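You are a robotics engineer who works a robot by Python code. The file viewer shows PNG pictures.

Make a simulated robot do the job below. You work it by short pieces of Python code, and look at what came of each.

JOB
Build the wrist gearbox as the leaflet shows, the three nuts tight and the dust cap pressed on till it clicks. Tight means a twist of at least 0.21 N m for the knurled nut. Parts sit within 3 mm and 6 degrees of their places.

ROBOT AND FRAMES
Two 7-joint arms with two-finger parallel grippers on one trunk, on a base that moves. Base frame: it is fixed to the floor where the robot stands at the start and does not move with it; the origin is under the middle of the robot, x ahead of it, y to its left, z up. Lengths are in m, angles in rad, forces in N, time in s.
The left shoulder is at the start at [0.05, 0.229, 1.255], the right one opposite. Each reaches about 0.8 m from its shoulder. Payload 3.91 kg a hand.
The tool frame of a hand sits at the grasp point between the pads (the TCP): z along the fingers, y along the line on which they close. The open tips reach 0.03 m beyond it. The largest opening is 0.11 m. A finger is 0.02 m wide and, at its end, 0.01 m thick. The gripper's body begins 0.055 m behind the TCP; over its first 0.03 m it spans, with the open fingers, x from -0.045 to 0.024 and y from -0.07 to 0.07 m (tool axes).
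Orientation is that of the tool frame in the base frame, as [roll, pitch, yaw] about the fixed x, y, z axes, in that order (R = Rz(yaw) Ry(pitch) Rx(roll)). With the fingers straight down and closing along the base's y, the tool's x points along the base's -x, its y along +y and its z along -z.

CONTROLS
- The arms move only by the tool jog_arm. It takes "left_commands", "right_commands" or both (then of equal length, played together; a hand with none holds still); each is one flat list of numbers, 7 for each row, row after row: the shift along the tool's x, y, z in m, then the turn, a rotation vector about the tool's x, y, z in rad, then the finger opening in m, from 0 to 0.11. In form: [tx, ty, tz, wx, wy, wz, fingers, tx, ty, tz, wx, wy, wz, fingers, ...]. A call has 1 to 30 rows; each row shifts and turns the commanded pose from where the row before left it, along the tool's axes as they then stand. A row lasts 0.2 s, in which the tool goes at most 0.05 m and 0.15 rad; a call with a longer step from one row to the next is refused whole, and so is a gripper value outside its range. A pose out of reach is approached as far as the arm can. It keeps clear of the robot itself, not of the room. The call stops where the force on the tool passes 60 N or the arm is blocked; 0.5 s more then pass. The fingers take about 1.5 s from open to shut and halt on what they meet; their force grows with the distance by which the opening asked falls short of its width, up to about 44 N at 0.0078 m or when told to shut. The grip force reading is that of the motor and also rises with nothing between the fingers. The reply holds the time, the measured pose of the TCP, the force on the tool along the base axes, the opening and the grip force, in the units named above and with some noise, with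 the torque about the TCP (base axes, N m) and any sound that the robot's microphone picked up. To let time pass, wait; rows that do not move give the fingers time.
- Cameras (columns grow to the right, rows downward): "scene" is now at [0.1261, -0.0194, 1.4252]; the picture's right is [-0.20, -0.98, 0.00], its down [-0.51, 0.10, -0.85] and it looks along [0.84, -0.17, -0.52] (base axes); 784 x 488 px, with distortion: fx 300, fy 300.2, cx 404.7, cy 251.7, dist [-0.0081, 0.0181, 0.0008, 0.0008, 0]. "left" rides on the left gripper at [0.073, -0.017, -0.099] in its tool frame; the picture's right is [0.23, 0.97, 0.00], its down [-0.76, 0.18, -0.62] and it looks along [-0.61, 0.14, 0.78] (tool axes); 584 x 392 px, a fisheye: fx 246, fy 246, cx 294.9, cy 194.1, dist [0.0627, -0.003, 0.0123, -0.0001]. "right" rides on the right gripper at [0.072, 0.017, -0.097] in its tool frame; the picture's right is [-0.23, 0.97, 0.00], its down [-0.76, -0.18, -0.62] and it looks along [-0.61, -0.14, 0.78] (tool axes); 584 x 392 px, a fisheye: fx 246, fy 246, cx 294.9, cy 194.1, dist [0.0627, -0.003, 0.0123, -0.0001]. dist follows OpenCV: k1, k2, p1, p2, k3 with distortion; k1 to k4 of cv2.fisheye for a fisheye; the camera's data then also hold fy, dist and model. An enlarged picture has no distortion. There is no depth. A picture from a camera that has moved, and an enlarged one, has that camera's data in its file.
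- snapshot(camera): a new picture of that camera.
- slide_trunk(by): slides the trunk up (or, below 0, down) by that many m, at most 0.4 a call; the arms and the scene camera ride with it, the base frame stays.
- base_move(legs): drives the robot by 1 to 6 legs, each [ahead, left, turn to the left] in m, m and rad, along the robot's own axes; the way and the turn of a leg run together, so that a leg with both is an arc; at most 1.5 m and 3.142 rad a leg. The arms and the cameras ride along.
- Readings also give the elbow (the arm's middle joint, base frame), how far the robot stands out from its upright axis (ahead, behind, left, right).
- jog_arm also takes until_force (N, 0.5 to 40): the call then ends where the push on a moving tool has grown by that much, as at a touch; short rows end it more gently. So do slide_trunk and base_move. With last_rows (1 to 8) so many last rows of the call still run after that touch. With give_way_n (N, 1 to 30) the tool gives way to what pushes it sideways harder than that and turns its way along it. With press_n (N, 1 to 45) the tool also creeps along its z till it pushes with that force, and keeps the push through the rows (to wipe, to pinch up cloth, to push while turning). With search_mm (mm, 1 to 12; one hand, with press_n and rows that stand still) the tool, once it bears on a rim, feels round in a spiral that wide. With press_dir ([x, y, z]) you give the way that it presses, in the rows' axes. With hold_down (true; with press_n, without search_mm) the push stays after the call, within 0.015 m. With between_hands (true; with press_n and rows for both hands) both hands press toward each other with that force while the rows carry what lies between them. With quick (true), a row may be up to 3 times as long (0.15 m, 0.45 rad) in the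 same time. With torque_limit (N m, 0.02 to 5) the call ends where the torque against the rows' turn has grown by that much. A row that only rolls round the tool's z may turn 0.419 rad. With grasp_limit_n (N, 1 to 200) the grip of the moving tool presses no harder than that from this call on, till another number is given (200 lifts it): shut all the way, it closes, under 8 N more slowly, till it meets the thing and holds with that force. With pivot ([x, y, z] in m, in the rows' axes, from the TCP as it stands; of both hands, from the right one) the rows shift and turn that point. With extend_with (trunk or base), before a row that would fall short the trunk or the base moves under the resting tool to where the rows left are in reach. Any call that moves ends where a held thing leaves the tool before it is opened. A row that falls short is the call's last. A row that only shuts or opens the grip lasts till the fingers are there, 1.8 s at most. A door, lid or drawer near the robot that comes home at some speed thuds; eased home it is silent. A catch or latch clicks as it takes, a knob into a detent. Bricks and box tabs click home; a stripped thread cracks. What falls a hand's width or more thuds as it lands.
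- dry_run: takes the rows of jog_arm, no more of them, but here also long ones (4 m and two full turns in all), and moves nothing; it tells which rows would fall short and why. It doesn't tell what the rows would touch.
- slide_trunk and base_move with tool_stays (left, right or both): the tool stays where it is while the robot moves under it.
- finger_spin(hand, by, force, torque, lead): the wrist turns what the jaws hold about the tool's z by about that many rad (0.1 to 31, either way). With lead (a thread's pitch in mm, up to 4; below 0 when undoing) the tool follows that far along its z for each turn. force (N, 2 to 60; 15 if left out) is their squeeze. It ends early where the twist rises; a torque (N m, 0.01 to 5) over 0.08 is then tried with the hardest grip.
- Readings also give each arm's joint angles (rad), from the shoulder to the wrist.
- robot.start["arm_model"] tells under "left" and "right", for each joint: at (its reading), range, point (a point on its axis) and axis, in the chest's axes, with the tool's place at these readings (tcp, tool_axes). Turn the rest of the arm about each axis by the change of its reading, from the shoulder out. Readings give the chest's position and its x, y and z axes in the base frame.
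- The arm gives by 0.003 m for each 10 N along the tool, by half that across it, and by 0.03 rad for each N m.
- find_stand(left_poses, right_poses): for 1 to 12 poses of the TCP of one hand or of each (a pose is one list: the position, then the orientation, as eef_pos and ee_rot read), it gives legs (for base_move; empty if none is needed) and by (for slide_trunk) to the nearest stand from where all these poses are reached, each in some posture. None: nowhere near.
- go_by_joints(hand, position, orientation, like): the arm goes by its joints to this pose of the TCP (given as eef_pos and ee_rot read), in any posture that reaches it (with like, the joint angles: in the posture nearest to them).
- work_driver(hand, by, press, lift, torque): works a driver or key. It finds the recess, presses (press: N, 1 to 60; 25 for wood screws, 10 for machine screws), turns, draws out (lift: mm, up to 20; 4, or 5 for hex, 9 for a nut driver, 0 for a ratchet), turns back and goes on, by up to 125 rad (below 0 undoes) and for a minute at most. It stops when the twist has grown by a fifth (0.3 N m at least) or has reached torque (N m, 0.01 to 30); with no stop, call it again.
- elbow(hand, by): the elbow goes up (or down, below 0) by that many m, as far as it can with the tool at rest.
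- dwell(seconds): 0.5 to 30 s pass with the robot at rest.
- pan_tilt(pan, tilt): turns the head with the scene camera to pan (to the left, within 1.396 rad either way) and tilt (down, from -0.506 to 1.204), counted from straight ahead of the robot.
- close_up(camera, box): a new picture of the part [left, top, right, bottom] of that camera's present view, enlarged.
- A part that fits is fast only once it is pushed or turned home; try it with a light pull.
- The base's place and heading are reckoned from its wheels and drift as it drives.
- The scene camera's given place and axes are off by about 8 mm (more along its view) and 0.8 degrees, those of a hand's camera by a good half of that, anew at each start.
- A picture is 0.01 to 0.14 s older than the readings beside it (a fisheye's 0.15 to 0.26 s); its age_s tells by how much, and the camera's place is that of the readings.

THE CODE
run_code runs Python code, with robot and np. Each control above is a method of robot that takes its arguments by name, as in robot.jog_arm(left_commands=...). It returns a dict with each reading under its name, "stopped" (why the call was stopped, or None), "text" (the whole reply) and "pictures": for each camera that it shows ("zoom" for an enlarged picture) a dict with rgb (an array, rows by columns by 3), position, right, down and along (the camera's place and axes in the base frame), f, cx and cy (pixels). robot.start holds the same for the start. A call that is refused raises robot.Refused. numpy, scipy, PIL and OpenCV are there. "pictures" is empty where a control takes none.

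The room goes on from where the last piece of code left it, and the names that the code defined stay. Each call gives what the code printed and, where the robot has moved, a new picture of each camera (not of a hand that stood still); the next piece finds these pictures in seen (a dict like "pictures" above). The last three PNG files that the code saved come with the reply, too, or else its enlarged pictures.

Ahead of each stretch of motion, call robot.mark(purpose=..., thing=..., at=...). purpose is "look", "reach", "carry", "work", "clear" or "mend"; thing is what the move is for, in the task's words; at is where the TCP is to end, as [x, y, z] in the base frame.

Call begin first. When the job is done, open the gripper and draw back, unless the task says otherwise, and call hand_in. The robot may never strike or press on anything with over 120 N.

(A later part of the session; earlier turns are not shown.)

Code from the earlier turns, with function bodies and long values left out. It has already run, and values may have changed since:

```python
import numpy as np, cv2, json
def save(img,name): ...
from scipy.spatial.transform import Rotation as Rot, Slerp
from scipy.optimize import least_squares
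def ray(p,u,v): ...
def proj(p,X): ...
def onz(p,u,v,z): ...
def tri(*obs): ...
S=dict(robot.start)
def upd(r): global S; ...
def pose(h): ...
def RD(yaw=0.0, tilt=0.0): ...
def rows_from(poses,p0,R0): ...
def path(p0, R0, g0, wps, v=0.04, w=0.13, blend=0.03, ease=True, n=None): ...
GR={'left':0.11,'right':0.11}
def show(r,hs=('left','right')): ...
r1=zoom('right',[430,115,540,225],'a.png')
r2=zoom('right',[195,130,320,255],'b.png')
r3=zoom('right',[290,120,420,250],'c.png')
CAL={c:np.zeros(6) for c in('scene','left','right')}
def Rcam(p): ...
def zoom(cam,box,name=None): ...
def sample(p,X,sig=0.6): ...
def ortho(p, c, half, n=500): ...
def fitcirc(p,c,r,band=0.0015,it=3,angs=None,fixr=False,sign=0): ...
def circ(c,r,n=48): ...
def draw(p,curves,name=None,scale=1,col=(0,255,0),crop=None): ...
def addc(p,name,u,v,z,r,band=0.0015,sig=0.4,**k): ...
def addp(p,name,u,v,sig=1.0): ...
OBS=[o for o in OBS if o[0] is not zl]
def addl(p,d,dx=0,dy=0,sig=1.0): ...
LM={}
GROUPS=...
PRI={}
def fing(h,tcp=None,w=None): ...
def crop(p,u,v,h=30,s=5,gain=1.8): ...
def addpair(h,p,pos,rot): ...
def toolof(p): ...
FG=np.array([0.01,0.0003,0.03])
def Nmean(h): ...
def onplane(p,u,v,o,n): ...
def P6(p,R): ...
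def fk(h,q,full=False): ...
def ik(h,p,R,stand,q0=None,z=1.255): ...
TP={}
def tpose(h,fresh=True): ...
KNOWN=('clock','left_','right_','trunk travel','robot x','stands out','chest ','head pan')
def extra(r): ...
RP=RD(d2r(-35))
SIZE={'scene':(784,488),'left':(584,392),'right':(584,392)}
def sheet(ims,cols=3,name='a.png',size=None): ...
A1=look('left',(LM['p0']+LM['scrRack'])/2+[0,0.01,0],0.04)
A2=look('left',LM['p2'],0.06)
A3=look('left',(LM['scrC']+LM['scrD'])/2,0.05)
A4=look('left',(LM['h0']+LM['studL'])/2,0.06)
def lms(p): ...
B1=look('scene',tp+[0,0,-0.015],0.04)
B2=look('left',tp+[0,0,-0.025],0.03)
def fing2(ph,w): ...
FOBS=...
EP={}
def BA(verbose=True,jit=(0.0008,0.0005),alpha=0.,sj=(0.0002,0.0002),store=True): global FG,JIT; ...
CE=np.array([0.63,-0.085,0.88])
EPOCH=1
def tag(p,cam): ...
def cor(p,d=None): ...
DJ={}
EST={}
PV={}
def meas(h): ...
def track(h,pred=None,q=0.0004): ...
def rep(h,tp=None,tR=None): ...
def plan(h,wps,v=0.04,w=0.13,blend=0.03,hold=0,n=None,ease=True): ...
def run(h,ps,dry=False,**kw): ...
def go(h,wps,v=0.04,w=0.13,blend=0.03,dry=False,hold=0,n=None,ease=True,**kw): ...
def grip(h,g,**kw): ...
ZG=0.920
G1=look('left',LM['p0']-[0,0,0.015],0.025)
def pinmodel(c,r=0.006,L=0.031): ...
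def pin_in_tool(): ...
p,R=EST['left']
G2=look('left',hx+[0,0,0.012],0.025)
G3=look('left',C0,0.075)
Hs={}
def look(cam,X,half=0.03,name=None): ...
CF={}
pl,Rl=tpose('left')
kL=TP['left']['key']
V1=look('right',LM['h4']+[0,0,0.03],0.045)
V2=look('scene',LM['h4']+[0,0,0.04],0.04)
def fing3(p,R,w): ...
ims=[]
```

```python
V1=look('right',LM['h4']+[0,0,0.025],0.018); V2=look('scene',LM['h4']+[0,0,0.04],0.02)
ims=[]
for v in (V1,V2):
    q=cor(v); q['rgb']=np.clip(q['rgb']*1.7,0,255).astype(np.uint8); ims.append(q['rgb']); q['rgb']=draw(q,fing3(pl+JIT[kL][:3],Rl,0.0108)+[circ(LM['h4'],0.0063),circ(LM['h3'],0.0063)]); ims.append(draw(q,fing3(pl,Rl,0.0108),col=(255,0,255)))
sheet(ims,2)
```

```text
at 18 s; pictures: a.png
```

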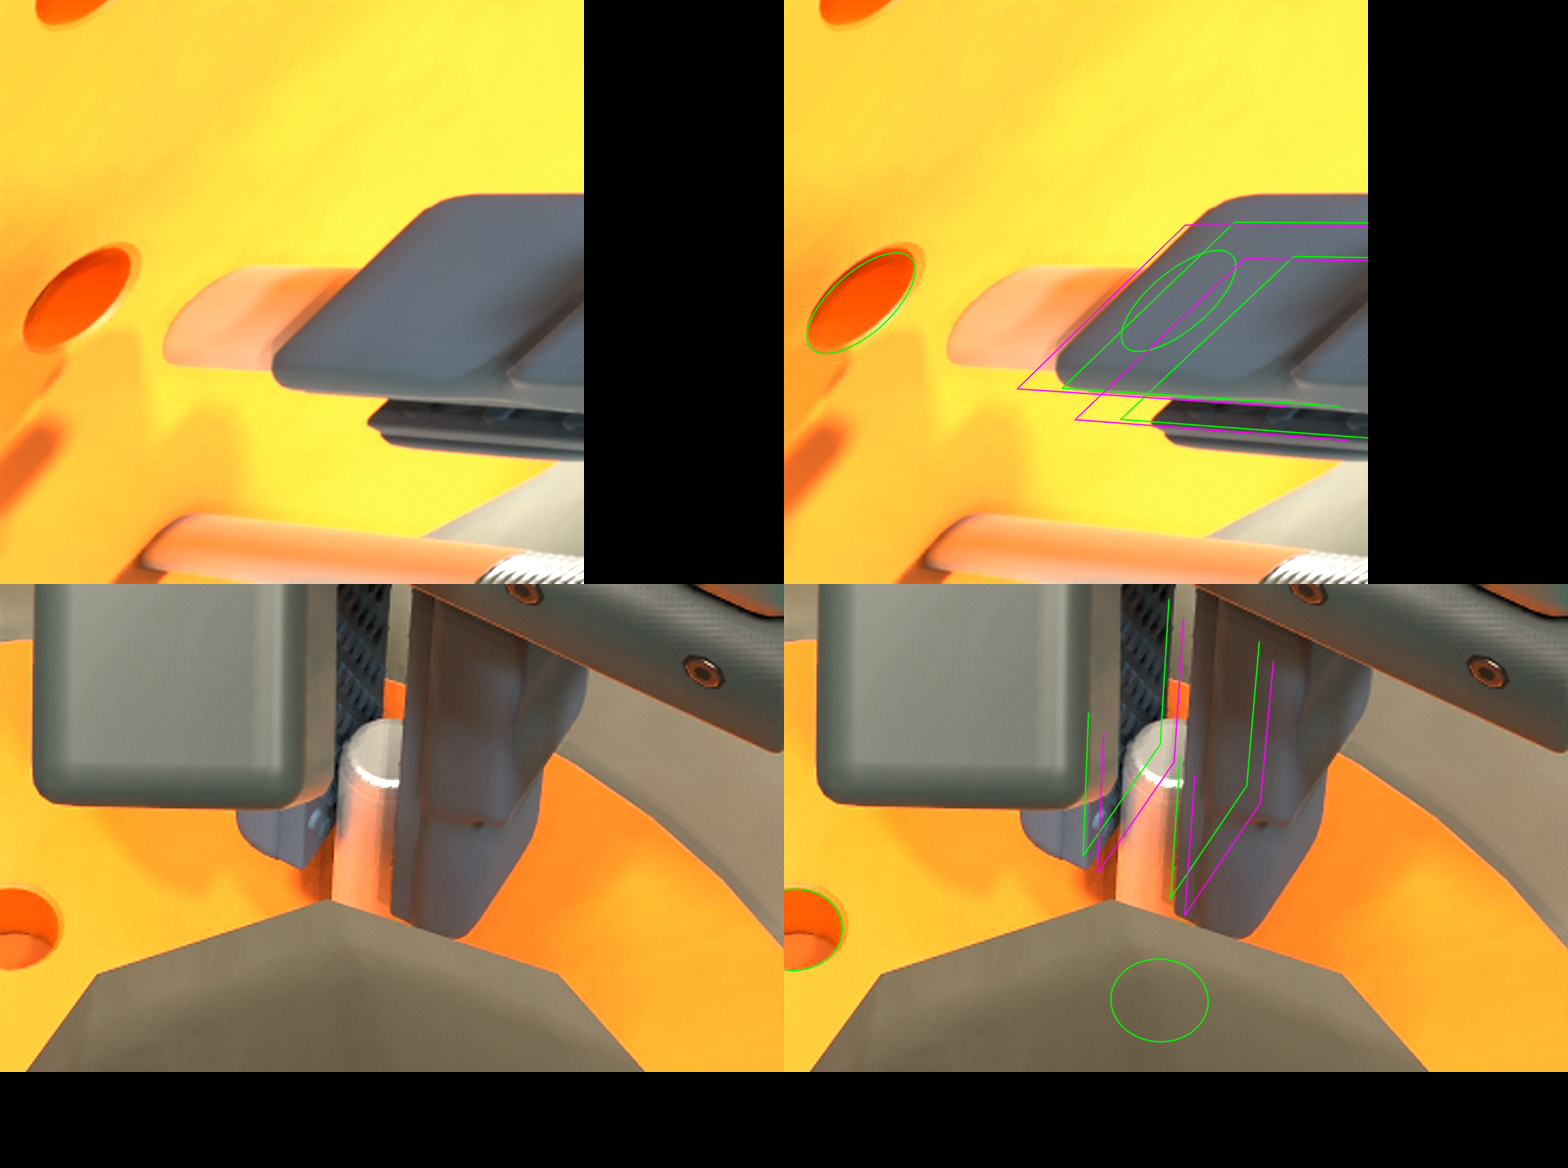

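```python
pj=pl+JIT[kL][:3]
def loc(X): return np.round(Rl.inv().apply(X-pj)*1000,2)
q1,q2=cor(V1),cor(V2)
for d in np.eye(3): print('per mm',d,proj(q1,pj+[0,0,-0.03]+d*0.001)-proj(q1,pj+[0,0,-0.03]),proj(q2,pj+[0,0,-0.03]+d*0.001)-proj(q2,pj+[0,0,-0.03]))
ny=Rl.apply([0,1,0])
print('V1 far corner on +y pad plane',loc(onplane(q1,368,423,pj+ny*0.0061,ny)))
print('V2 +y corner',loc(onplane(q2,304,282,pj+ny*0.0061,ny)),'V2 -y corner',loc(onplane(q2,391,328,pj-ny*0.0061,ny)))
qg=cor(G2)
print('own: -y',loc(onplane(qg,240,316,pj-Rl.apply([0,0,-0.03]),Rl.apply([0,0,1]))),'+y',loc(onplane(qg,377,346,pj-Rl.apply([0,0,-0.03]),Rl.apply([0,0,1]))))
print('pin top',[ (loc(X),e) for X,e in [tri((qg,286,531),(q2,386,167))]])
print('pin bottom',[ (loc(X),X,e) for X,e in [tri((qg,295,306),(q1,218,316))]])
print(V1['position'],V1['f'],V1['cx'],V1['cy'],V1['age_s'])
```

```text
per mm [1. 0. 0.] [[-4.558   8.4931]] [[-0.8336 -6.732 ]]
per mm [0. 1. 0.] [[ 9.091  -2.7119]] [[-8.1164  0.5251]]
per mm [0. 0. 1.] [[8.9112 0.3498]] [[ 0.2853 -4.5784]]
V1 far corner on +y pad plane [-9.83  6.1  26.1 ]
V2 +y corner [ 8.12  6.1  34.35] V2 -y corner [ 7.99 -6.1  35.32]
own: -y [ 9.55 -6.26 30.  ] +y [ 9.49  6.08 30.  ]
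pin top [(array([-2.68,  0.88, 17.94]), array([0.0008, 0.0008]))]
pin bottom [(array([ 0.84,  0.39, 51.91]), array([ 0.6724, -0.124 ,  0.8982]), array([0.0008, 0.0008]))]
[ 0.5529 -0.5005  1.227 ] 1810.1 -2476.1 1652.2 0.247
at 18 s; pictures: none, as the robot has not moved
```

```python
upd(robot.dwell(seconds=0.5))
stale=[r1,r2,r3,A1,A2,A3,A4,B2,G2,G3]+[p for p in Hs.values() if p]
B2f=dict(B2)
for p in stale: p['key']=p['key']+('stale',)
FOBS=[(o[0],B2f,*o[2:]) if (o[0] is B1) else o for o in FOBS]
import inspect,re
_BAsrc=None
def _patch():
    pass
SJ_LOOSE=(0.005,0.003)
track('left'); rep('left')
Hn={n:look('left',LM[n],0.014) for n in('h1','h2','h3','h5','studF','studR','shaft')}
G2=look('left',LM['h4']+[0,0,0.012],0.025)
V1=look('right',LM['h4']+[0,0,0.025],0.018)
JIT.pop(TP['left']['key'],None)
for n in ('h1','h2','h3','h5'):
    q=cor(Hn[n]); c,rr,e,E=fitcirc(q,LM[n],0.0062,band=0.002,it=4); print(n,c,(c-LM[n])*1000,rr,e); CF[n]=proj(q,c)[0]
p,R=EST['left']
sheet([lms(G2),draw(cor(V1),fing3(p,R,0.0108)+[circ(LM['h4'],0.0063)]),lms(Hn['studF']),lms(Hn['studR'])],2)
```

```text
left t=18.6 est [ 0.6734 -0.1257  0.9462] rot [ -0.    -0.02 -35.04] F [-0.3, 0.1, -0.5] T [-0.02, -0.01, -0.01] w 0.0108 gf 23.6
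Traceback (most recent call last):
  File "code39", line 18, in <module>
    q=cor(Hn[n]); c,rr,e,E=fitcirc(q,LM[n],0.0062,band=0.002,it=4); print(n,c,(c-LM[n])*1000,rr,e); CF[n]=proj(q,c)[0]
  File "code30", line 3, in cor
    d=CAL[p['cam']] if d is None else d
          ~^^^^^^^
TypeError: 'NoneType' object is not subscriptable
at 19 s; pictures: scene, 158_zoom.png, 160_zoom.png, 162_zoom.png
```

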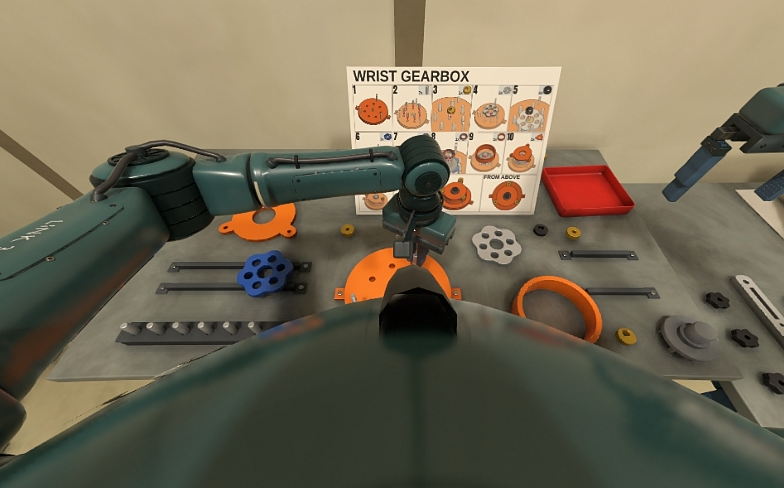

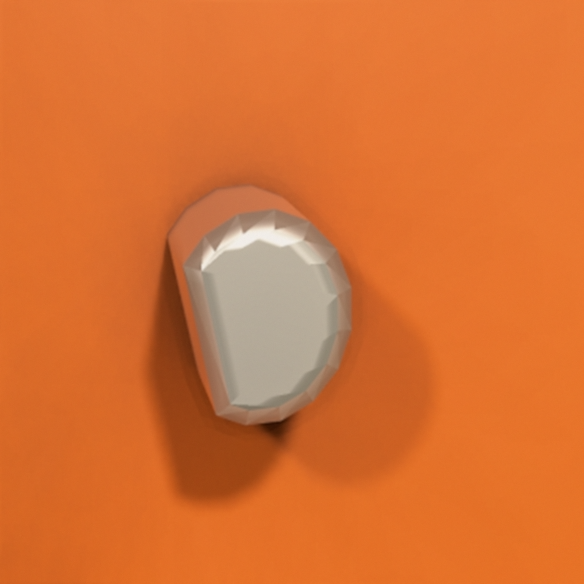

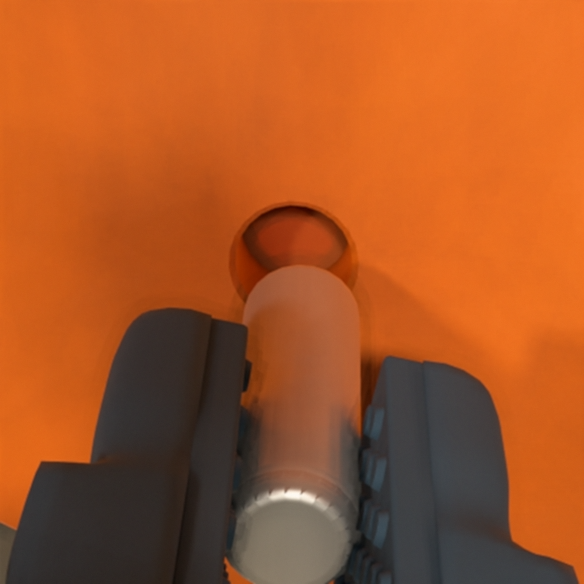

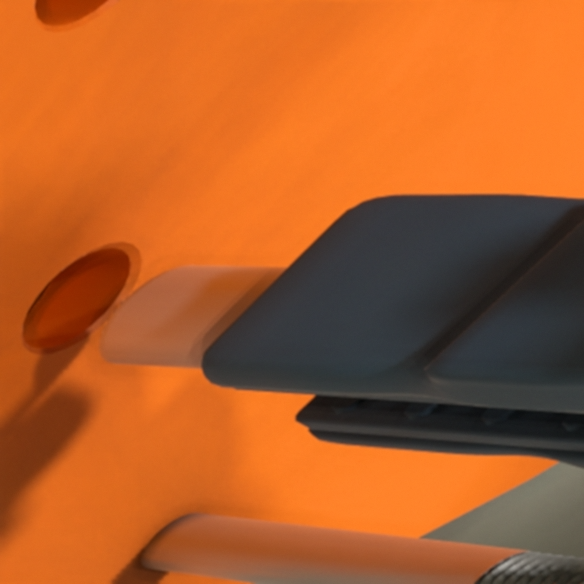

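```python
def BA(verbose=True,jit=(0.0006,0.0003),alpha=0.5,sj=(0.0002,0.0002),store=True):
    global JIT,FG
    names=sorted({o[1] for o in OBS}); cams=['scene','left','right']
    rep_={}
    for o in OBS: rep_.setdefault(o[0]['key'],o[0])
    for o in FOBS: rep_.setdefault(o[0]['key'],o[0]); rep_.setdefault(o[1]['key'],o[1])
    keys=list(rep_); eps=sorted({p.get('ep',0) for p in rep_.values()}-{EPOCH})
    for n in names:
        if n not in LM:
            ob=[(cor(o[0]),o[2],o[3]) for o in OBS if o[1]==n]
            LM[n]=tri(*ob)[0] if len({tuple(np.round(b[0]['position'],2)) for b in ob})>1 else onz(*ob[0],0.89)
    ni={n:i for i,n in enumerate(names)}; ki={k:i for i,k in enumerate(keys)}; nk=len(keys)
    x0=np.r_[np.concatenate([CAL[c] for c in cams]),FG,np.ravel([EP.get(e,np.zeros(6)) for e in eps]),np.zeros(6*nk),np.concatenate([LM[n] for n in names])]
    o0=21+6*len(eps);o1=o0+6*nk
    KM=np.array([Rcam(rep_[k]) for k in keys]); KP=np.array([rep_[k]['position'] for k in keys]); KC=np.array([cams.index(k[0]) for k in keys])
    KT=np.array([KP[i] if KC[i]==0 else toolof(rep_[k])[0] for i,k in enumerate(keys)])
    KR=np.array([np.eye(3) if KC[i]==0 else toolof(rep_[k])[1].as_matrix() for i,k in enumerate(keys)])
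    KD=np.array([np.zeros(3) if KC[i]==0 else rep_[k]['tcp'][0]-KT[i] for i,k in enumerate(keys)])
    KE=np.array([eps.index(rep_[k].get('ep',0)) if rep_[k].get('ep',0) in eps else len(eps) for k in keys])
    SJ=np.array([np.repeat(SJ_LOOSE if k[-1]=='stale' else sj if c==0 else jit,3) for c,k in zip(KC,keys)])
    ok=np.array([ki[o[0]['key']] for o in OBS]); ol=np.array([ni[o[1]] for o in OBS]); on=np.array([[(o[2]-o[0]['cx'])/o[0]['f'],(o[3]-o[0]['cy'])/o[0]['f']] for o in OBS]); of=np.array([o[0]['f'] for o in OBS]); osg=np.array([o[4] for o in OBS])
    fk_=np.array([ki[o[0]['key']] for o in FOBS]); fh=np.array([ki[o[1]['key']] for o in FOBS]); fs=np.array([o[2:5] for o in FOBS]); fn=np.array([[(o[5]-o[0]['cx'])/o[0]['f'],(o[6]-o[0]['cy'])/o[0]['f']] for o in FOBS]); ff=np.array([o[0]['f'] for o in FOBS])
    GI=[np.array([ni[n] for n in l if n in ni]) for l in GROUPS.values()]
    def f(x,raw=False):
        L=x[o1:].reshape(-1,3); J=x[o0:o1].reshape(-1,6); Cc=x[:18].reshape(3,6); E=np.vstack([x[21:o0].reshape(-1,6),np.zeros(6)])
        JR=Rot.from_rotvec(J[:,3:]).as_matrix(); CR=Rot.from_rotvec(Cc[:,3:]).as_matrix(); ER=Rot.from_rotvec(E[:,3:]).as_matrix()
        cp=KP+np.einsum('kij,kj->ki',KM,Cc[KC,:3]); cp=KT+J[:,:3]+np.einsum('kij,kj->ki',JR,cp-KT); cM=JR@KM@CR[KC]
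        X=np.einsum('kij,kj->ki',ER[KE[ok]],L[ol]-CE)+CE+E[KE[ok],:3]
        c=np.einsum('kji,kj->ki',cM[ok],X-cp[ok]); e=(c[:,:2]/c[:,2:]-on)*of[:,None]
        loc=np.stack([fs[:,0]*x[18],fs[:,1]*(fs[:,2]/2+x[19]),0*fs[:,0]+x[20]],1)
        X=KT[fh]+J[fh,:3]+np.einsum('kij,kj->ki',JR[fh]@KR[fh],loc)
        c=np.einsum('kji,kj->ki',cM[fk_],X-cp[fk_]); fe=(c[:,:2]/c[:,2:]-fn)*ff[:,None]
        if raw: return e,fe
        Jd=J.copy(); Jd[:,:3]-=alpha*KD
        out=[(e/osg[:,None]).ravel(),fe.ravel(),(x[18:21]-[0.01,0.0003,0.03])/[0.001,0.0007,0.001],x[:6]/[.006,.006,.01,.01,.01,.01],x[6:18]/np.tile([.004,.004,.007,.006,.006,.006],2),(Jd/SJ).ravel(),(E[:-1]/[.02,.02,.0002,.0003,.0003,.03]).ravel()]
        for g in GI:
            if len(g)>1: z=L[g,2]; out.append((z-z.mean())/0.0003)
        out.append(np.array([(L[ni[n],k]-v)/s for n,(k,v,s) in PRI.items() if n in ni]))
        return np.concatenate(out)
    s=least_squares(f,x0,loss='soft_l1',f_scale=2.,x_scale=1e-3); x=s.x
    if store:
        for i,c in enumerate(cams): CAL[c]=x[6*i:6*i+6].copy()
        FG=x[18:21].copy()
        for i,e in enumerate(eps): EP[e]=x[21+6*i:][:6].copy()
        for n in names: LM[n]=x[o1+3*ni[n]:][:3].copy()
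        JIT={k:x[o0+6*ki[k]:][:6] for k in keys}
    print('cost',round(s.cost,1),'n',len(s.fun))
    if verbose:
        sd=np.sqrt(np.diag(np.linalg.pinv(s.jac.T@s.jac)))
        for i,c in enumerate(cams): print(c,np.round(x[6*i:6*i+6]*1000,1),'sd',np.round(sd[6*i:6*i+6]*1000,1))
        e,fe=f(x,True); print('FG',x[18:21]*1000,'finger max res',np.abs(fe).max().round(1),'EP',np.round(x[21:o0]*1000,1))
        for j,ee in enumerate(e):
            if np.abs(ee).max()>2.5*OBS[j][4]: print('  out',j,OBS[j][0]['cam'],OBS[j][1],ee)
        for i,k in enumerate(keys):
            if k[0]!='scene': print(k[0],KT[i],'jit',np.round(x[o0+6*i:][:6]*1000,1),'read-cam',np.round(KD[i]*1000,1),'stale'*(k[-1]=='stale'))
        if verbose>1:
            for n in names: print(n,x[o1+3*ni[n]:][:3],np.round(sd[o1+3*ni[n]:][:3]*1000,1))
for n in ('h2','h3','h5'):
    q=cor(Hn[n]); c,rr,e,E=fitcirc(q,LM[n],0.0062,band=0.002,it=4); print(n,c,(c-LM[n])*1000,rr,e); addp(Hn[n],n,*proj(q,c)[0],1.5)
for n in ('studF','studR'):
    q=cor(Hn[n]); c,rr,e,E=fitcirc(q,LM[n],0.0028,band=0.0012,it=4,sign=-1); print(n,c,(c-LM[n])*1000,rr,e); addp(Hn[n],n,*proj(q,c)[0],2)
q=cor(V1); c,rr,e,E=fitcirc(q,LM['h4'],0.0062,band=0.0012); print(c-LM['h4'],rr); addp(V1,'h4',*proj(q,c)[0],1.5)
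FOBS.append((V1,G2,-1,1,0.0108,295.5,418))
BA(2)
sheet([lms(G2),lms(Hn['studF']),lms(Hn['studR'])],3)
```

```text
h2 [ 0.659  -0.0392  0.8801] [-0.0264 -0.7034  0.    ] 0.006263334060433289 1.767878239245218e-05
h3 [ 0.6863 -0.0795  0.8802] [ 0.0019 -0.6543  0.    ] 0.006265828079824395 1.840680259912377e-05
h5 [ 0.6265 -0.1437  0.8801] [ 0.0674 -0.6875  0.    ] 0.0062702829475994905 1.6588780105827698e-05
studF [ 0.7162 -0.0942  0.942 ] [ 0.202  -0.6681  0.    ] 0.0029897323846352635 1.4697441979136163e-05
studR [ 0.5825 -0.1582  0.9419] [ 0.0753 -0.9002  0.    ] 0.0029976216974988293 1.347095862513979e-05
[-0.0008 -0.0005  0.    ] 0.006242809601953038
cost 49.4 n 518
scene [-2.6  7.4 -4.2 -4.8  4.7 -1.2] sd [0.7 1.  0.7 1.3 0.9 0.6]
left [ 4.4  3.2  1.5 -2.6 -3.8  2. ] sd [0.2 0.6 0.7 1.5 1.  0.7]
right [ -1.3  -4.9 -13.   -0.4  -5.9  -2.6] sd [0.2 0.6 0.7 1.3 1.  0.7]
FG [ 9.6458  0.7267 30.1284] finger max res 1.2 EP [ 1.3  2.4 -0.2  0.1 -0.   3.4]
Traceback (most recent call last):
  File "code40", line 65, in <module>
    BA(2)
    ~~^^^
  File "code40", line 56, in BA
    if k[0]!='scene': print(k[0],KT[i],'jit',np.round(x[o0+6*i:][:6]*1000,1),'read-cam',np.round(KD[i]*1000,1),'stale'*(k[-1]=='stale'))
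                                                                                                               ~~~~~~~^^~~~~~~~~~~~~~~~
TypeError: can't multiply sequence by non-int of type 'numpy.bool'
at 19 s; pictures: none, as the robot has not moved
```

```python
def bainfo(lm=True):
    for k,j in JIT.items():
        if k[0]!='scene': print(k[0],np.array(k[1:4]),np.round(j*1000,1),'stale' if isinstance(k[-1],str) else '')
    if lm:
        for n in sorted(LM): print(n,LM[n])
bainfo()
pl,Rl=tpose('left'); pj=pl+JIT[TP['left']['key']][:3]; EST['left']=(pj,Rl); PV['left']=0.0002**2; print('tool',pj)
G4=look('left',pj+[0,0,-0.03],0.022); q=cor(G4)
top=pj+Rl.apply([0,0,0.0123])
c,rr,e,E=fitcirc(q,top,0.0048,band=0.0006,angs=np.linspace(0,2*np.pi,60)); print('top',loc(c),rr,e)
ims=[]
for v in (G4,V1):
    ims.append(draw(cor(v),[circ(top,0.0048),circ(top-[0,0,0.0012],0.006),circ(top-[0,0,0.0388],0.006),circ(top-[0,0,0.04],0.0048),circ(LM['h4'],0.00627)]))
sheet(ims,2)
print('hole - tool',(LM['h4']-pj)*1000)
```

```text
right [ 0.2531 -0.1188  1.2643] [ 0.1  0.6 -0.9 -0.   0.  -0. ] 
right [ 0.3284 -0.4059  1.2267] [-0.3  1.5  0.4  1.5  0.9  1.3] stale
left [0.4462 0.2088 1.2333] [ 0.4 -0.8 -0.8 -0.1 -0.   0.1] 
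left [0.4983 0.1518 1.0827] [ 0.1  0.8  0.2 -1.3 -0.7  1.7] stale
left [0.4966 0.15   1.0829] [ 1.7  0.3 -0.3  0.  -0.  -0. ] 
right [ 0.5529 -0.5005  1.2269] [ 0.5  1.   0.2  0.1 -0.  -0.1] 
left [ 0.6032 -0.0988  1.0455] [ 0.2  1.7  3.8  0.9  1.8 -0.5] stale
left [0.4964 0.1525 1.0197] [ 0.3 -2.3 -0.3 -0.   0.  -0. ] 
left [ 0.6031 -0.0986  1.0454] [ 0.5  1.5 -0.1  0.  -0.  -0.1] 
right [ 0.5529 -0.5005  1.2269] [ 0.2  0.8  0.3  0.  -0.  -0. ] 
right [ 0.3283 -0.4055  1.2266] [0.3 1.1 0.1 0.  0.  0. ] 
left [0.4983 0.1518 1.0827] [ 0.8  0.7 -0.3  0.   0.  -0. ] 
h0 [ 0.5771 -0.0703  0.8805]
h1 [ 0.6103 -0.0348  0.8805]
h2 [ 0.6587 -0.0386  0.8805]
h3 [ 0.686  -0.0789  0.8805]
h4 [ 0.6714 -0.1254  0.8805]
h5 [ 0.6262 -0.143   0.8804]
h6 [ 0.5841 -0.1185  0.8805]
nutA [0.7944 0.0148 0.8755]
nutB [ 0.7485 -0.4882  0.8754]
p0 [0.5667 0.1225 0.9077]
p1 [0.5701 0.1642 0.9077]
p2 [0.5735 0.2064 0.9076]
p3 [0.5768 0.2481 0.9076]
p4 [0.5797 0.2902 0.9078]
p5 [0.583  0.332  0.9077]
p6 [0.5867 0.374  0.9076]
scrA [0.6605 0.104  0.8645]
scrB [0.7106 0.1002 0.8646]
scrC [0.6822 0.3776 0.8645]
scrD [0.7322 0.3736 0.8646]
scrE [ 0.6971 -0.4519  0.8647]
scrF [ 0.6857 -0.5961  0.8646]
scrG [ 0.5959 -0.5889  0.8646]
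scrRack [0.5646 0.0894 0.8648]
shaft [ 0.6308 -0.0865  0.9002]
studF [ 0.7157 -0.0937  0.9423]
studL [ 0.5938 -0.01    0.9423]
studR [ 0.5823 -0.1574  0.9422]
tabL [0.6394 0.0258 0.8693]
tabR [ 0.6206 -0.1995  0.8706]
wdisc [ 0.7338 -0.3102  0.8688]
tool [ 0.6732 -0.1251  0.9463]
top [-0.09  0.13 12.3 ] 0.004909177379755431 8.63573625896133e-05
hole - tool [ -1.7686  -0.329  -65.7938]
at 19 s; pictures: a.png
```

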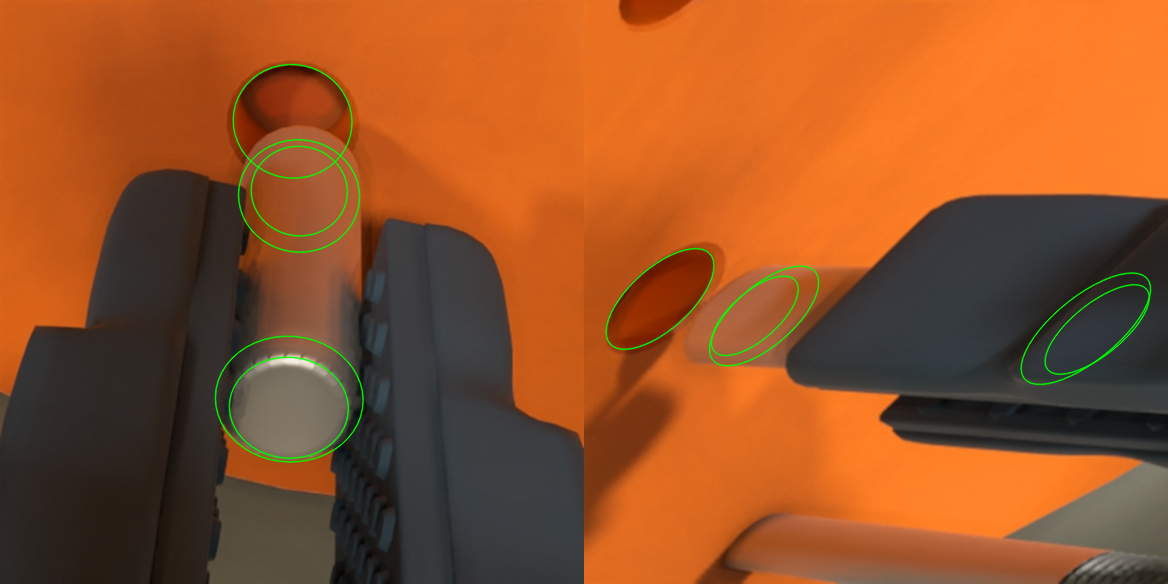

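```python
hx=LM['h4']
robot.mark(purpose='work',thing='pin 1 into its hole',at=[hx[0],hx[1],0.924])
ps=[(np.array([hx[0],hx[1],z]),RP,GR['left']) for z in (0.9425,0.939,0.935,0.931,0.927,0.924,0.922,0.920,0.918)]
r=run('left',ps,until_force=8)
print(r['text'])
```

```text
>> stopped in row 9 (left hand): the force on the tool changed by as much as was asked; the commanded pose now lies on the row's line, as far along as the tool got | left joints allow a turn about the tool's z of: [3.84, -2.618] / stopped in row 9 (left hand): the force on the tool changed by as much as was asked; the commanded pose now lies on the row's line, as far along as the tool got
left t=20.8 est [ 0.6705 -0.1251  0.9254] rot [  0.11  -0.12 -35.04] F [0.0, 0.2, 1.4] T [-0.03, 0.01, 0.0] w 0.0108 gf 23.4
    cam-aim [-0.8  0.5  7.9] read-aim [-0.9  0.1  6.8] rot mrad [ 1.3 -2.6 -0.7] q [ 1.22  0.18 -1.6   1.53  1.22 -1.47  0.83]
clock: 20.8
left_eef_pos: [0.6705, -0.1253, 0.9248]
left_ee_rot: [3.14, -0.001, 2.53]
left_contact_force: [0.0, 0.2, 1.4]
left_wrist_torque: [-0.03, 0.01, 0.0]
left_gripper_width: 0.0108
left_finger_force: 23.4
left_joint angles: [1.216, 0.182, -1.595, 1.529, 1.223, -1.473, 0.834]
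left_elbow: [0.6173, 0.1685, 1.152]
right_eef_pos: [0.6233, -0.5218, 1.1301]
right_ee_rot: [3.14, 0.001, 3.064]
right_contact_force: [0.2, 1.1, 0.1]
right_wrist_torque: [0.02, 0.0, 0.03]
right_gripper_width: 0.1103
right_finger_force: 0.1
right_joint angles: [1.48, 1.381, -1.274, 1.826, -1.534, 1.775, -2.695]
right_elbow: [0.3402, -0.6094, 1.2577]
left joints allow a turn about the tool's z of: [3.84, -2.618]
trunk travel left (down, up): [-0.48, 0.023]
robot x, y, heading: [0.2587, -0.0667, -0.078]
stands out: [0.467, 0.295, 0.319, 0.591]
chest position: [0.2574, -0.0701, 1.2594]
chest axes: [[0.997, -0.0773, 0.0001], [0.0773, 0.997, -0.0001], [-0.0001, 0.0001, 1.0]]
head pan, tilt: [-0.002, 0.948]
stopped in row 9 (left hand): the force on the tool changed by as much as was asked; the commanded pose now lies on the row's line, as far along as the tool got
at 21 s; pictures: scene, left
```

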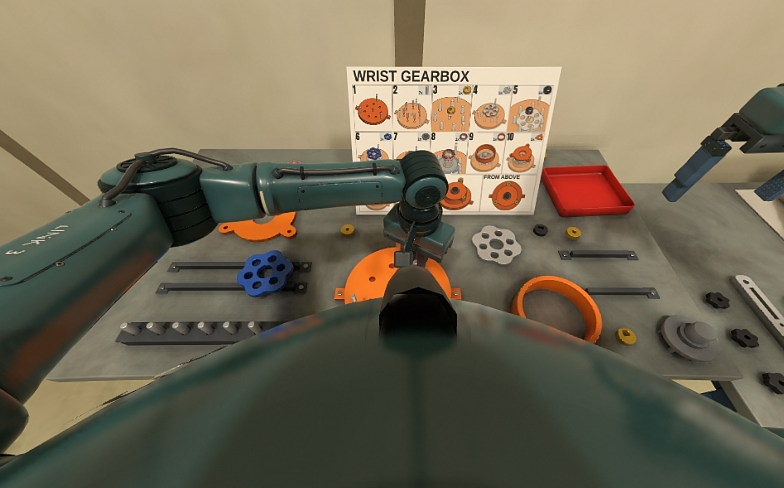

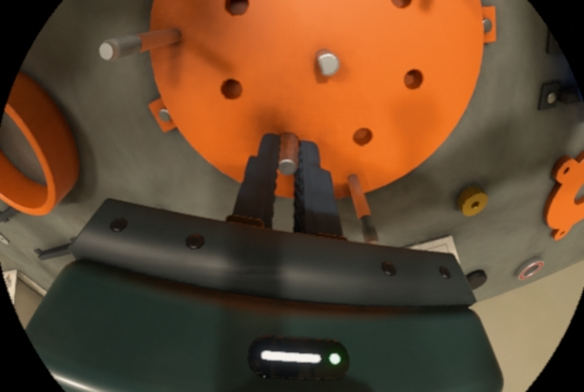

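```python
ims=[]
for n in('h2','h5'):
    ims.append(draw(cor(Hn[n]),[circ(LM[n]-[0,0,d],0.00627) for d in (0.0,0.0114)]))
sheet(ims,2)
```

```text
at 21 s; pictures: a.png
```

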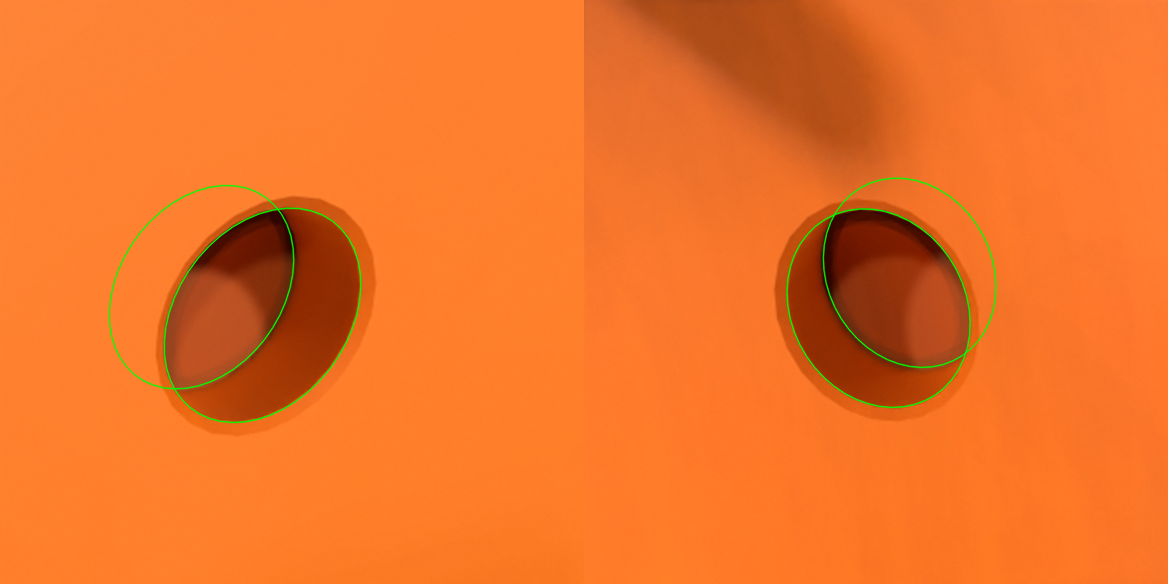

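```python
ZP=0.8811
FEAT={}  # name -> (radius, band, sign)
for i in range(7): FEAT['h%d'%i]=(0.00627,0.0018,0); FEAT['p%d'%i]=(0.0049,0.0009,0)
for n in('studL','studR','studF'): FEAT[n]=(0.003,0.0012,-1)
FEAT.pop('p0'); FEAT.pop('h4')
def locate(h,names=None,name=None,maxd=0.2,prior=0.0008,apply=True):
    p,R=EST[h]; obs=[];ims=[];info=[]
    base=cor(TP[h]); 
    for n in (names or FEAT):
        X=LM[n]; r,band,sg=FEAT[n]
        d=X-base['position']
        if np.linalg.norm(d)>maxd*1.4 or d@base['along']<0.45*np.linalg.norm(d): continue
        uv=proj(base,X)[0]
        if not(14<uv[0]<570 and 14<uv[1]<260): continue
        z=look(h,X,max(0.012,r*2)); q=cor(z)
        best=None
        for off in [(0,0),(.001,0),(-.001,0),(0,.001),(0,-.001)]:
            c,rr,e,E=fitcirc(q,X+[*off,0],r,band=band,it=4,sign=sg)
            sc=e+abs(rr-r)*0.3
            if best is None or sc<best[0]: best=(sc,c,rr,e)
        sc,c,rr,e=best; good=e<0.00007 and abs(rr/r-1)<0.04 and np.linalg.norm(c-X)<0.003
        ims.append(draw(q,[circ(c,rr)],col=(0,255,0) if good else (255,0,0)))
        if good: obs.append((X,*ray(q,*proj(q,c)[0]))); info.append(n+str(np.round((X-c)[:2]*1000,1)))
    A=np.eye(3)/prior**2; b=np.zeros(3)
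    for X,o,d in obs: M=(np.eye(3)-np.outer(d,d))/0.0002**2; A+=M; b+=M@(X-o)
    t=np.linalg.solve(A,b); print('  locate',h,'shift mm',np.round(t*1000,2),' '.join(info))
    if name and ims: sheet(ims,4,name,size=300)
    if apply and obs:
        k=TP[h]['key']; EST[h]=(p+t,R); PV[h]=0.00025**2
        if k in JIT: JIT[k]=JIT[k]+np.r_[t,0,0,0]
        else: DJ[k]=DJ[k]+t
    return t,len(obs)
def fetch_pin(i):
    p,R=EST['left']; X=LM['p%d'%i]
    robot.mark(purpose='clear',thing='pin',at=list(p)); grip('left',0.023)
    t=np.array([X[0],X[1],ZG]); robot.mark(purpose='reach',thing='pin %d'%(i+1),at=list(t))
    p,R=EST['left']
    go('left',[([p[0],p[1],0.992],RP,None),([X[0],X[1],0.992],RP,None),(t,RP,None)],v=0.04,blend=0.03,hold=2)
fetch_pin(1)
locate('left',name='a.png')
```

```text
>> None | left joints allow a turn about the tool's z of: [3.84, -2.618]
left t=21.4 est [ 0.6705 -0.125   0.9253] rot [  0.11  -0.1  -35.03] F [0.3, 0.7, 0.0] T [-0.01, -0.02, -0.03] w 0.0228 gf 0.0
    cam-aim [0.  0.3 0.4] read-aim [-0.1 -0.1 -0.7] rot mrad [0.  0.4 0.1] q [ 1.22  0.18 -1.6   1.53  1.22 -1.47  0.83]
   >> None | left joints allow a turn about the tool's z of: [3.665, -2.443]
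left t=24.7 est [0.5694 0.1639 0.9193] rot [  0.05  -0.09 -35.11] F [-0.1, -1.0, -0.2] T [0.0, 0.0, -0.01] w 0.0228 gf 0.1
    cam-aim [-1.8 -1.5 -1.4] read-aim [-1.   0.3 -1.3] rot mrad [ 0.4 -1.7 -2. ] q [ 1.08  1.21 -1.64  2.29  1.08 -1.3   0.62]
  locate left shift mm [-0.14 -0.9   0.06] p2[-0.1 -0.9] p3[ 0.2 -0.9] p4[-0.2 -0.8] p5[-0.3 -0.9]
at 25 s; pictures: scene, left, a.png
```

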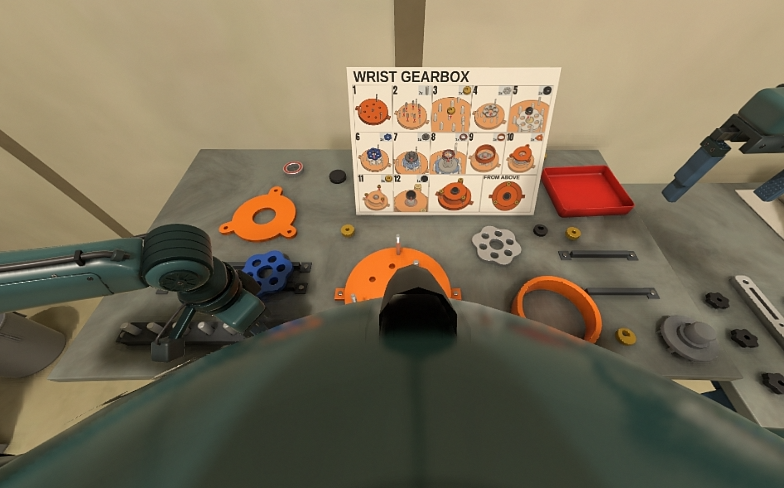

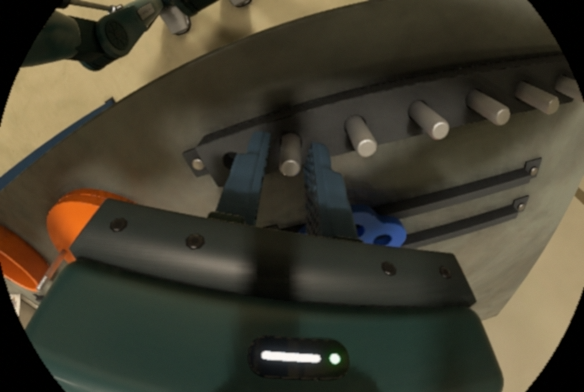

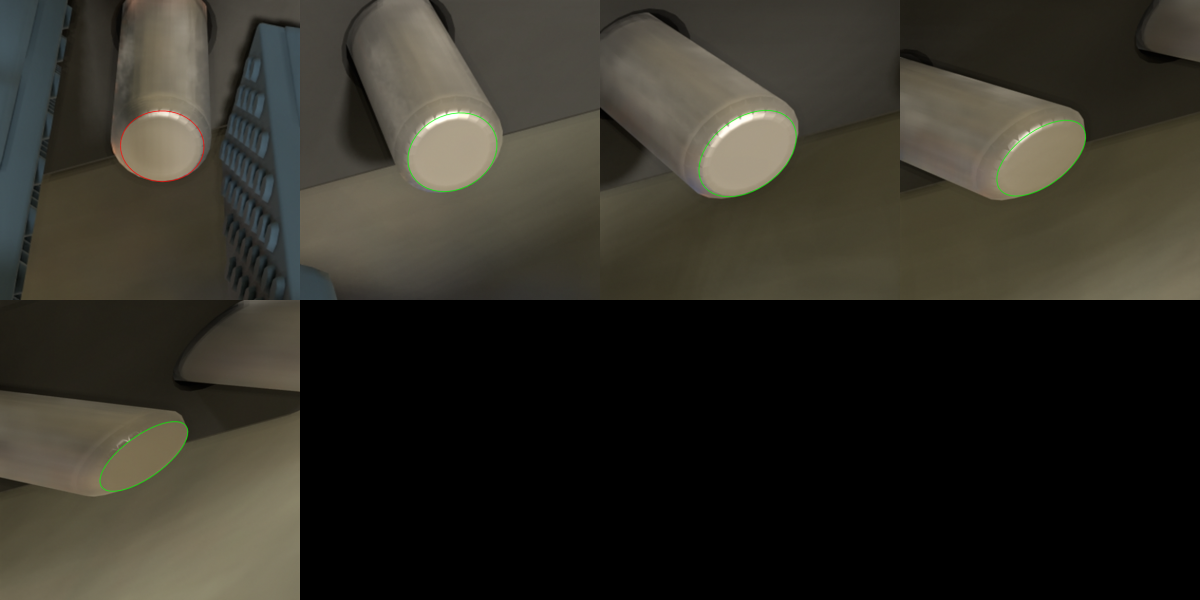

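```python
def take_pin(i,hn):
    X=LM['p%d'%i]; hx=LM[hn]; FEAT.pop('p%d'%i,None)
    run('left',[(np.array([X[0],X[1],ZG]),RP,0.006)])
    assert 0.0095<S['left_gripper_width']<0.012
    t=np.array([hx[0],hx[1],0.943]); robot.mark(purpose='carry',thing='pin %d'%(i+1),at=list(t))
    go('left',[([X[0],X[1],1.02],RP,None),([hx[0],hx[1],1.02],RP,None),(t,RP,None)],v=0.04,blend=0.035,hold=2)
    FEAT.pop(hn,None)
    locate('left',name='a.png')
    p,R=EST['left']; v=look('left',p+[0,0,-0.035],0.024); top=p+R.apply([0,0,0.0123])
    save(draw(cor(v),[circ(top,0.0049),circ(top-[0,0,0.0425],0.006),circ(hx,0.00627)]),'b.png'); print('hole-tool',(hx-p)*1000)
def seat_pin(i,hn):
    hx=LM[hn]; robot.mark(purpose='work',thing='pin %d into its hole'%(i+1),at=[hx[0],hx[1],0.925])
    ps=[(np.array([hx[0],hx[1],z]),RP,GR['left']) for z in (0.940,0.936,0.9315,0.927,0.924,0.922,0.920,0.918)]
    run('left',ps,until_force=6)
    assert EST['left'][0][2]<0.927,'not seated'
take_pin(1,'h5')
```

```text
>> None | left joints allow a turn about the tool's z of: [3.665, -2.443]
left t=25.4 est [0.5701 0.1643 0.9201] rot [  0.07  -0.01 -34.61] F [-0.5, -0.2, 0.2] T [-0.02, -0.02, 0.01] w 0.0108 gf 23.1
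    cam-aim [-0.4  1.1  1.1] read-aim [0.9 0.7 0.5] rot mrad [ 1.  -0.6  6.7] q [ 1.08  1.22 -1.63  2.29  1.08 -1.3   0.62]
   >> None | left joints allow a turn about the tool's z of: [4.014, -2.269]
left t=29.1 est [ 0.6261 -0.1431  0.9433] rot [ -0.03   0.26 -35.1 ] F [1.2, -0.1, -0.9] T [-0.01, -0.01, 0.01] w 0.0108 gf 23.8
    cam-aim [-0.  -0.4  1.4] read-aim [-0.3 -0.3  0.2] rot mrad [ 0.8  4.5 -1.7] q [ 1.24  0.14 -1.61  1.65  1.24 -1.52  0.99]
  locate left shift mm [ 0.29 -0.55  0.55] h0[ 0.4 -0.4] h1[ 0.5 -0.3] h2[ 0.6 -0.3] h3[ 0.7 -0.4] h6[ 0.4 -0.6] studL[ 0.4 -0.1] studR[ 0.4 -0.9]
hole-tool [ -0.235    0.6739 -63.4363]
at 29 s; pictures: scene, left, a.png, b.png
```

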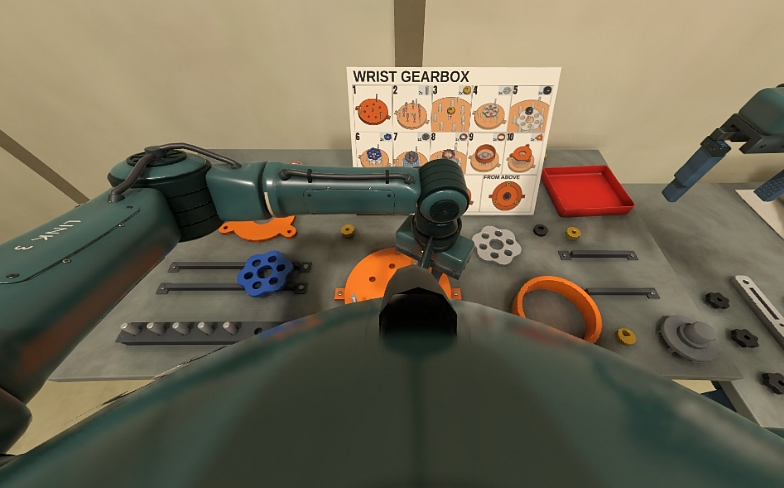

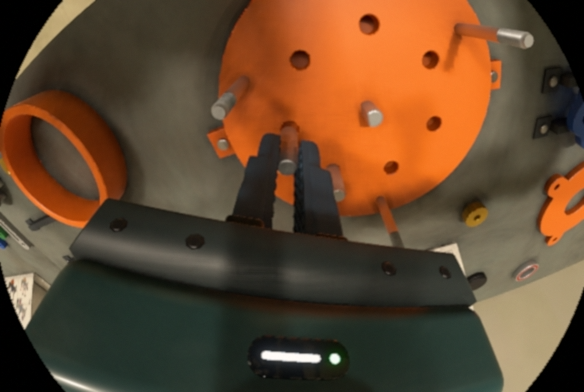

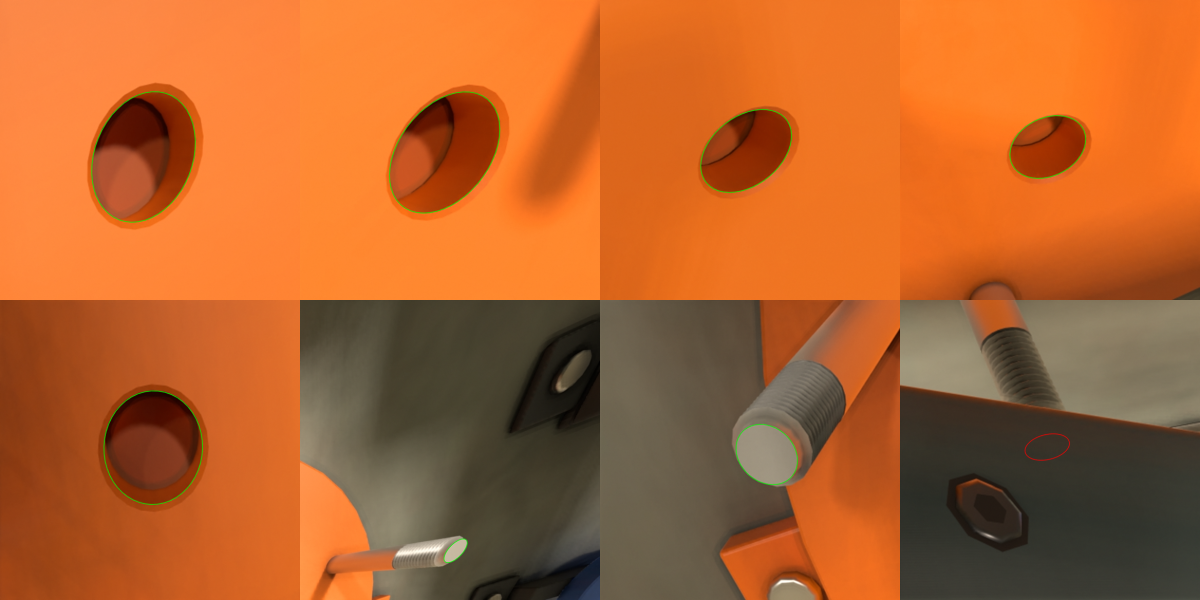

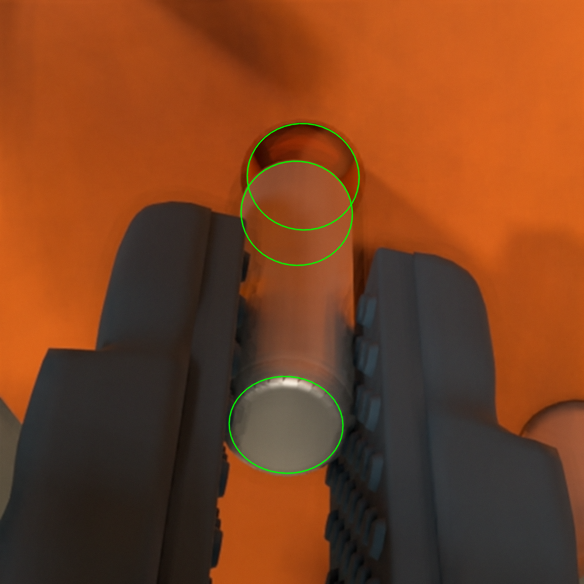

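```python
CMDR={h:EST[h][1] for h in EST}
def plan(h,wps,v=0.04,w=0.13,blend=0.03,hold=0,n=None,ease=True):
    p0,R0=EST[h][0],CMDR[h]; W=[];R=R0;g=GR[h]
    for a,b,c in wps:
        R=R if b is None else b; g=g if c is None else c; W.append((np.array(a,float),R,g))
    ps=path(p0,R0,GR[h],W,v,w,blend,n=n,ease=ease); return ps+[ps[-1]]*hold
def after(h,r,ps,kw):
    GR[h]=ps[-1][2]
    free=not r['stopped'] and not any(k in kw for k in('press_n','give_way_n','search_mm'))
    d=np.linalg.norm(ps[-1][0]-EST[h][0])
    track(h,ps[-1][0] if free else None,q=min(0.0005,0.00005+d*0.003))
    CMDR[h]=ps[-1][1] if (EST[h][1]*ps[-1][1].inv()).magnitude()<0.015 else EST[h][1]
    rep(h,ps[-1][0],ps[-1][1])
def extra(r):
    t=[l for l in r['text'].split('\n') if not l.startswith(KNOWN+('left joints allow','right joints allow')) and l!=r['stopped']]
    if r['stopped'] or t: print('   >>',r['stopped'],'|',' / '.join(t))
def run(h,ps,dry=False,**kw):
    rows=rows_from(ps,EST[h][0],CMDR[h]); assert len(ps)<=30,len(ps)
    if dry:
        r=robot.dry_run(**{h+'_commands':rows}); print(len(ps),'rows',r['text']); return r
    r=upd(robot.jog_arm(**{h+'_commands':rows},**kw)); extra(r); after(h,r,ps,kw); return r
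def grip(h,g,**kw): return run(h,[(EST[h][0],CMDR[h],g)],**kw)
seat_pin(1,'h5')
fetch_pin(2); locate('left'); take_pin(2,'h6')
```

```text
>> stopped in row 7 (left hand): the force on the tool changed by as much as was asked; the commanded pose now lies on the row's line, as far along as the tool got | 
left t=31.1 est [ 0.6264 -0.1422  0.9257] rot [ -0.03  -0.25 -35.05] F [0.6, -0.6, 0.7] T [-0.01, 0.03, -0.02] w 0.0108 gf 23.5
    cam-aim [-0.3  0.7  7.8] read-aim [0.7 0.8 7.6] rot mrad [-1.8 -4.  -0.9] q [ 1.21  0.14 -1.63  1.63  1.2  -1.48  0.98]
left t=31.6 est [ 0.6264 -0.1422  0.9257] rot [ -0.03  -0.25 -35.04] F [-0.7, 0.4, 0.7] T [0.04, -0.02, 0.01] w 0.0228 gf 0.1
    cam-aim [-0.5 -0.   0. ] read-aim [ 0.6  0.1 -0.2] rot mrad [-1.7 -3.9 -0.7] q [ 1.21  0.14 -1.63  1.63  1.2  -1.48  0.98]
left t=35.1 est [0.5727 0.2067 0.9189] rot [  0.06  -0.14 -35.07] F [-0.8, 0.3, -0.7] T [-0.01, -0.01, 0.02] w 0.0228 gf 0.0
    cam-aim [-1.2  0.5 -1.9] read-aim [-1.5  0.6 -2.2] rot mrad [ 0.3 -2.7 -1.2] q [ 1.1   1.34 -1.67  2.26  1.11 -1.22  0.47]
  locate left shift mm [ 0.09 -1.17 -1.28] p4[-0.7 -1.7] p5[-0.9 -2.5]
left t=35.9 est [0.5734 0.2066 0.9202] rot [  0.03  -0.15 -35.14] F [0.3, -0.2, -0.3] T [-0.01, 0.05, 0.0] w 0.0107 gf 23.5
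    cam-aim [-1.   0.7  0.9] read-aim [-0.1  1.7  1.1] rot mrad [-0.4 -2.6 -2.5] q [ 1.11  1.35 -1.66  2.26  1.12 -1.23  0.47]
left t=39.6 est [ 0.5844 -0.1173  0.9434] rot [ -0.22  -0.15 -35.08] F [0.4, 0.3, -0.3] T [0.01, 0.02, 0.01] w 0.0107 gf 23.2
    cam-aim [0.1 2.6 1.3] read-aim [1.5 2.5 0.4] rot mrad [-4.5 -1.3 -1.5] q [ 1.23  0.23 -1.65  1.86  1.2  -1.52  1.12]
  locate left shift mm [ 0.08 -0.07 -0.04] h0[ 0.2 -0. ] h1[ 0.3 -0.1] h2[ 0.3 -0.1] h3[ 0.3 -0.1] studL[-0.3 -0.2] studR[-0.4  0.1]
hole-tool [ -0.4495  -1.0895 -62.9013]
at 40 s; pictures: scene, left, a.png, b.png
```

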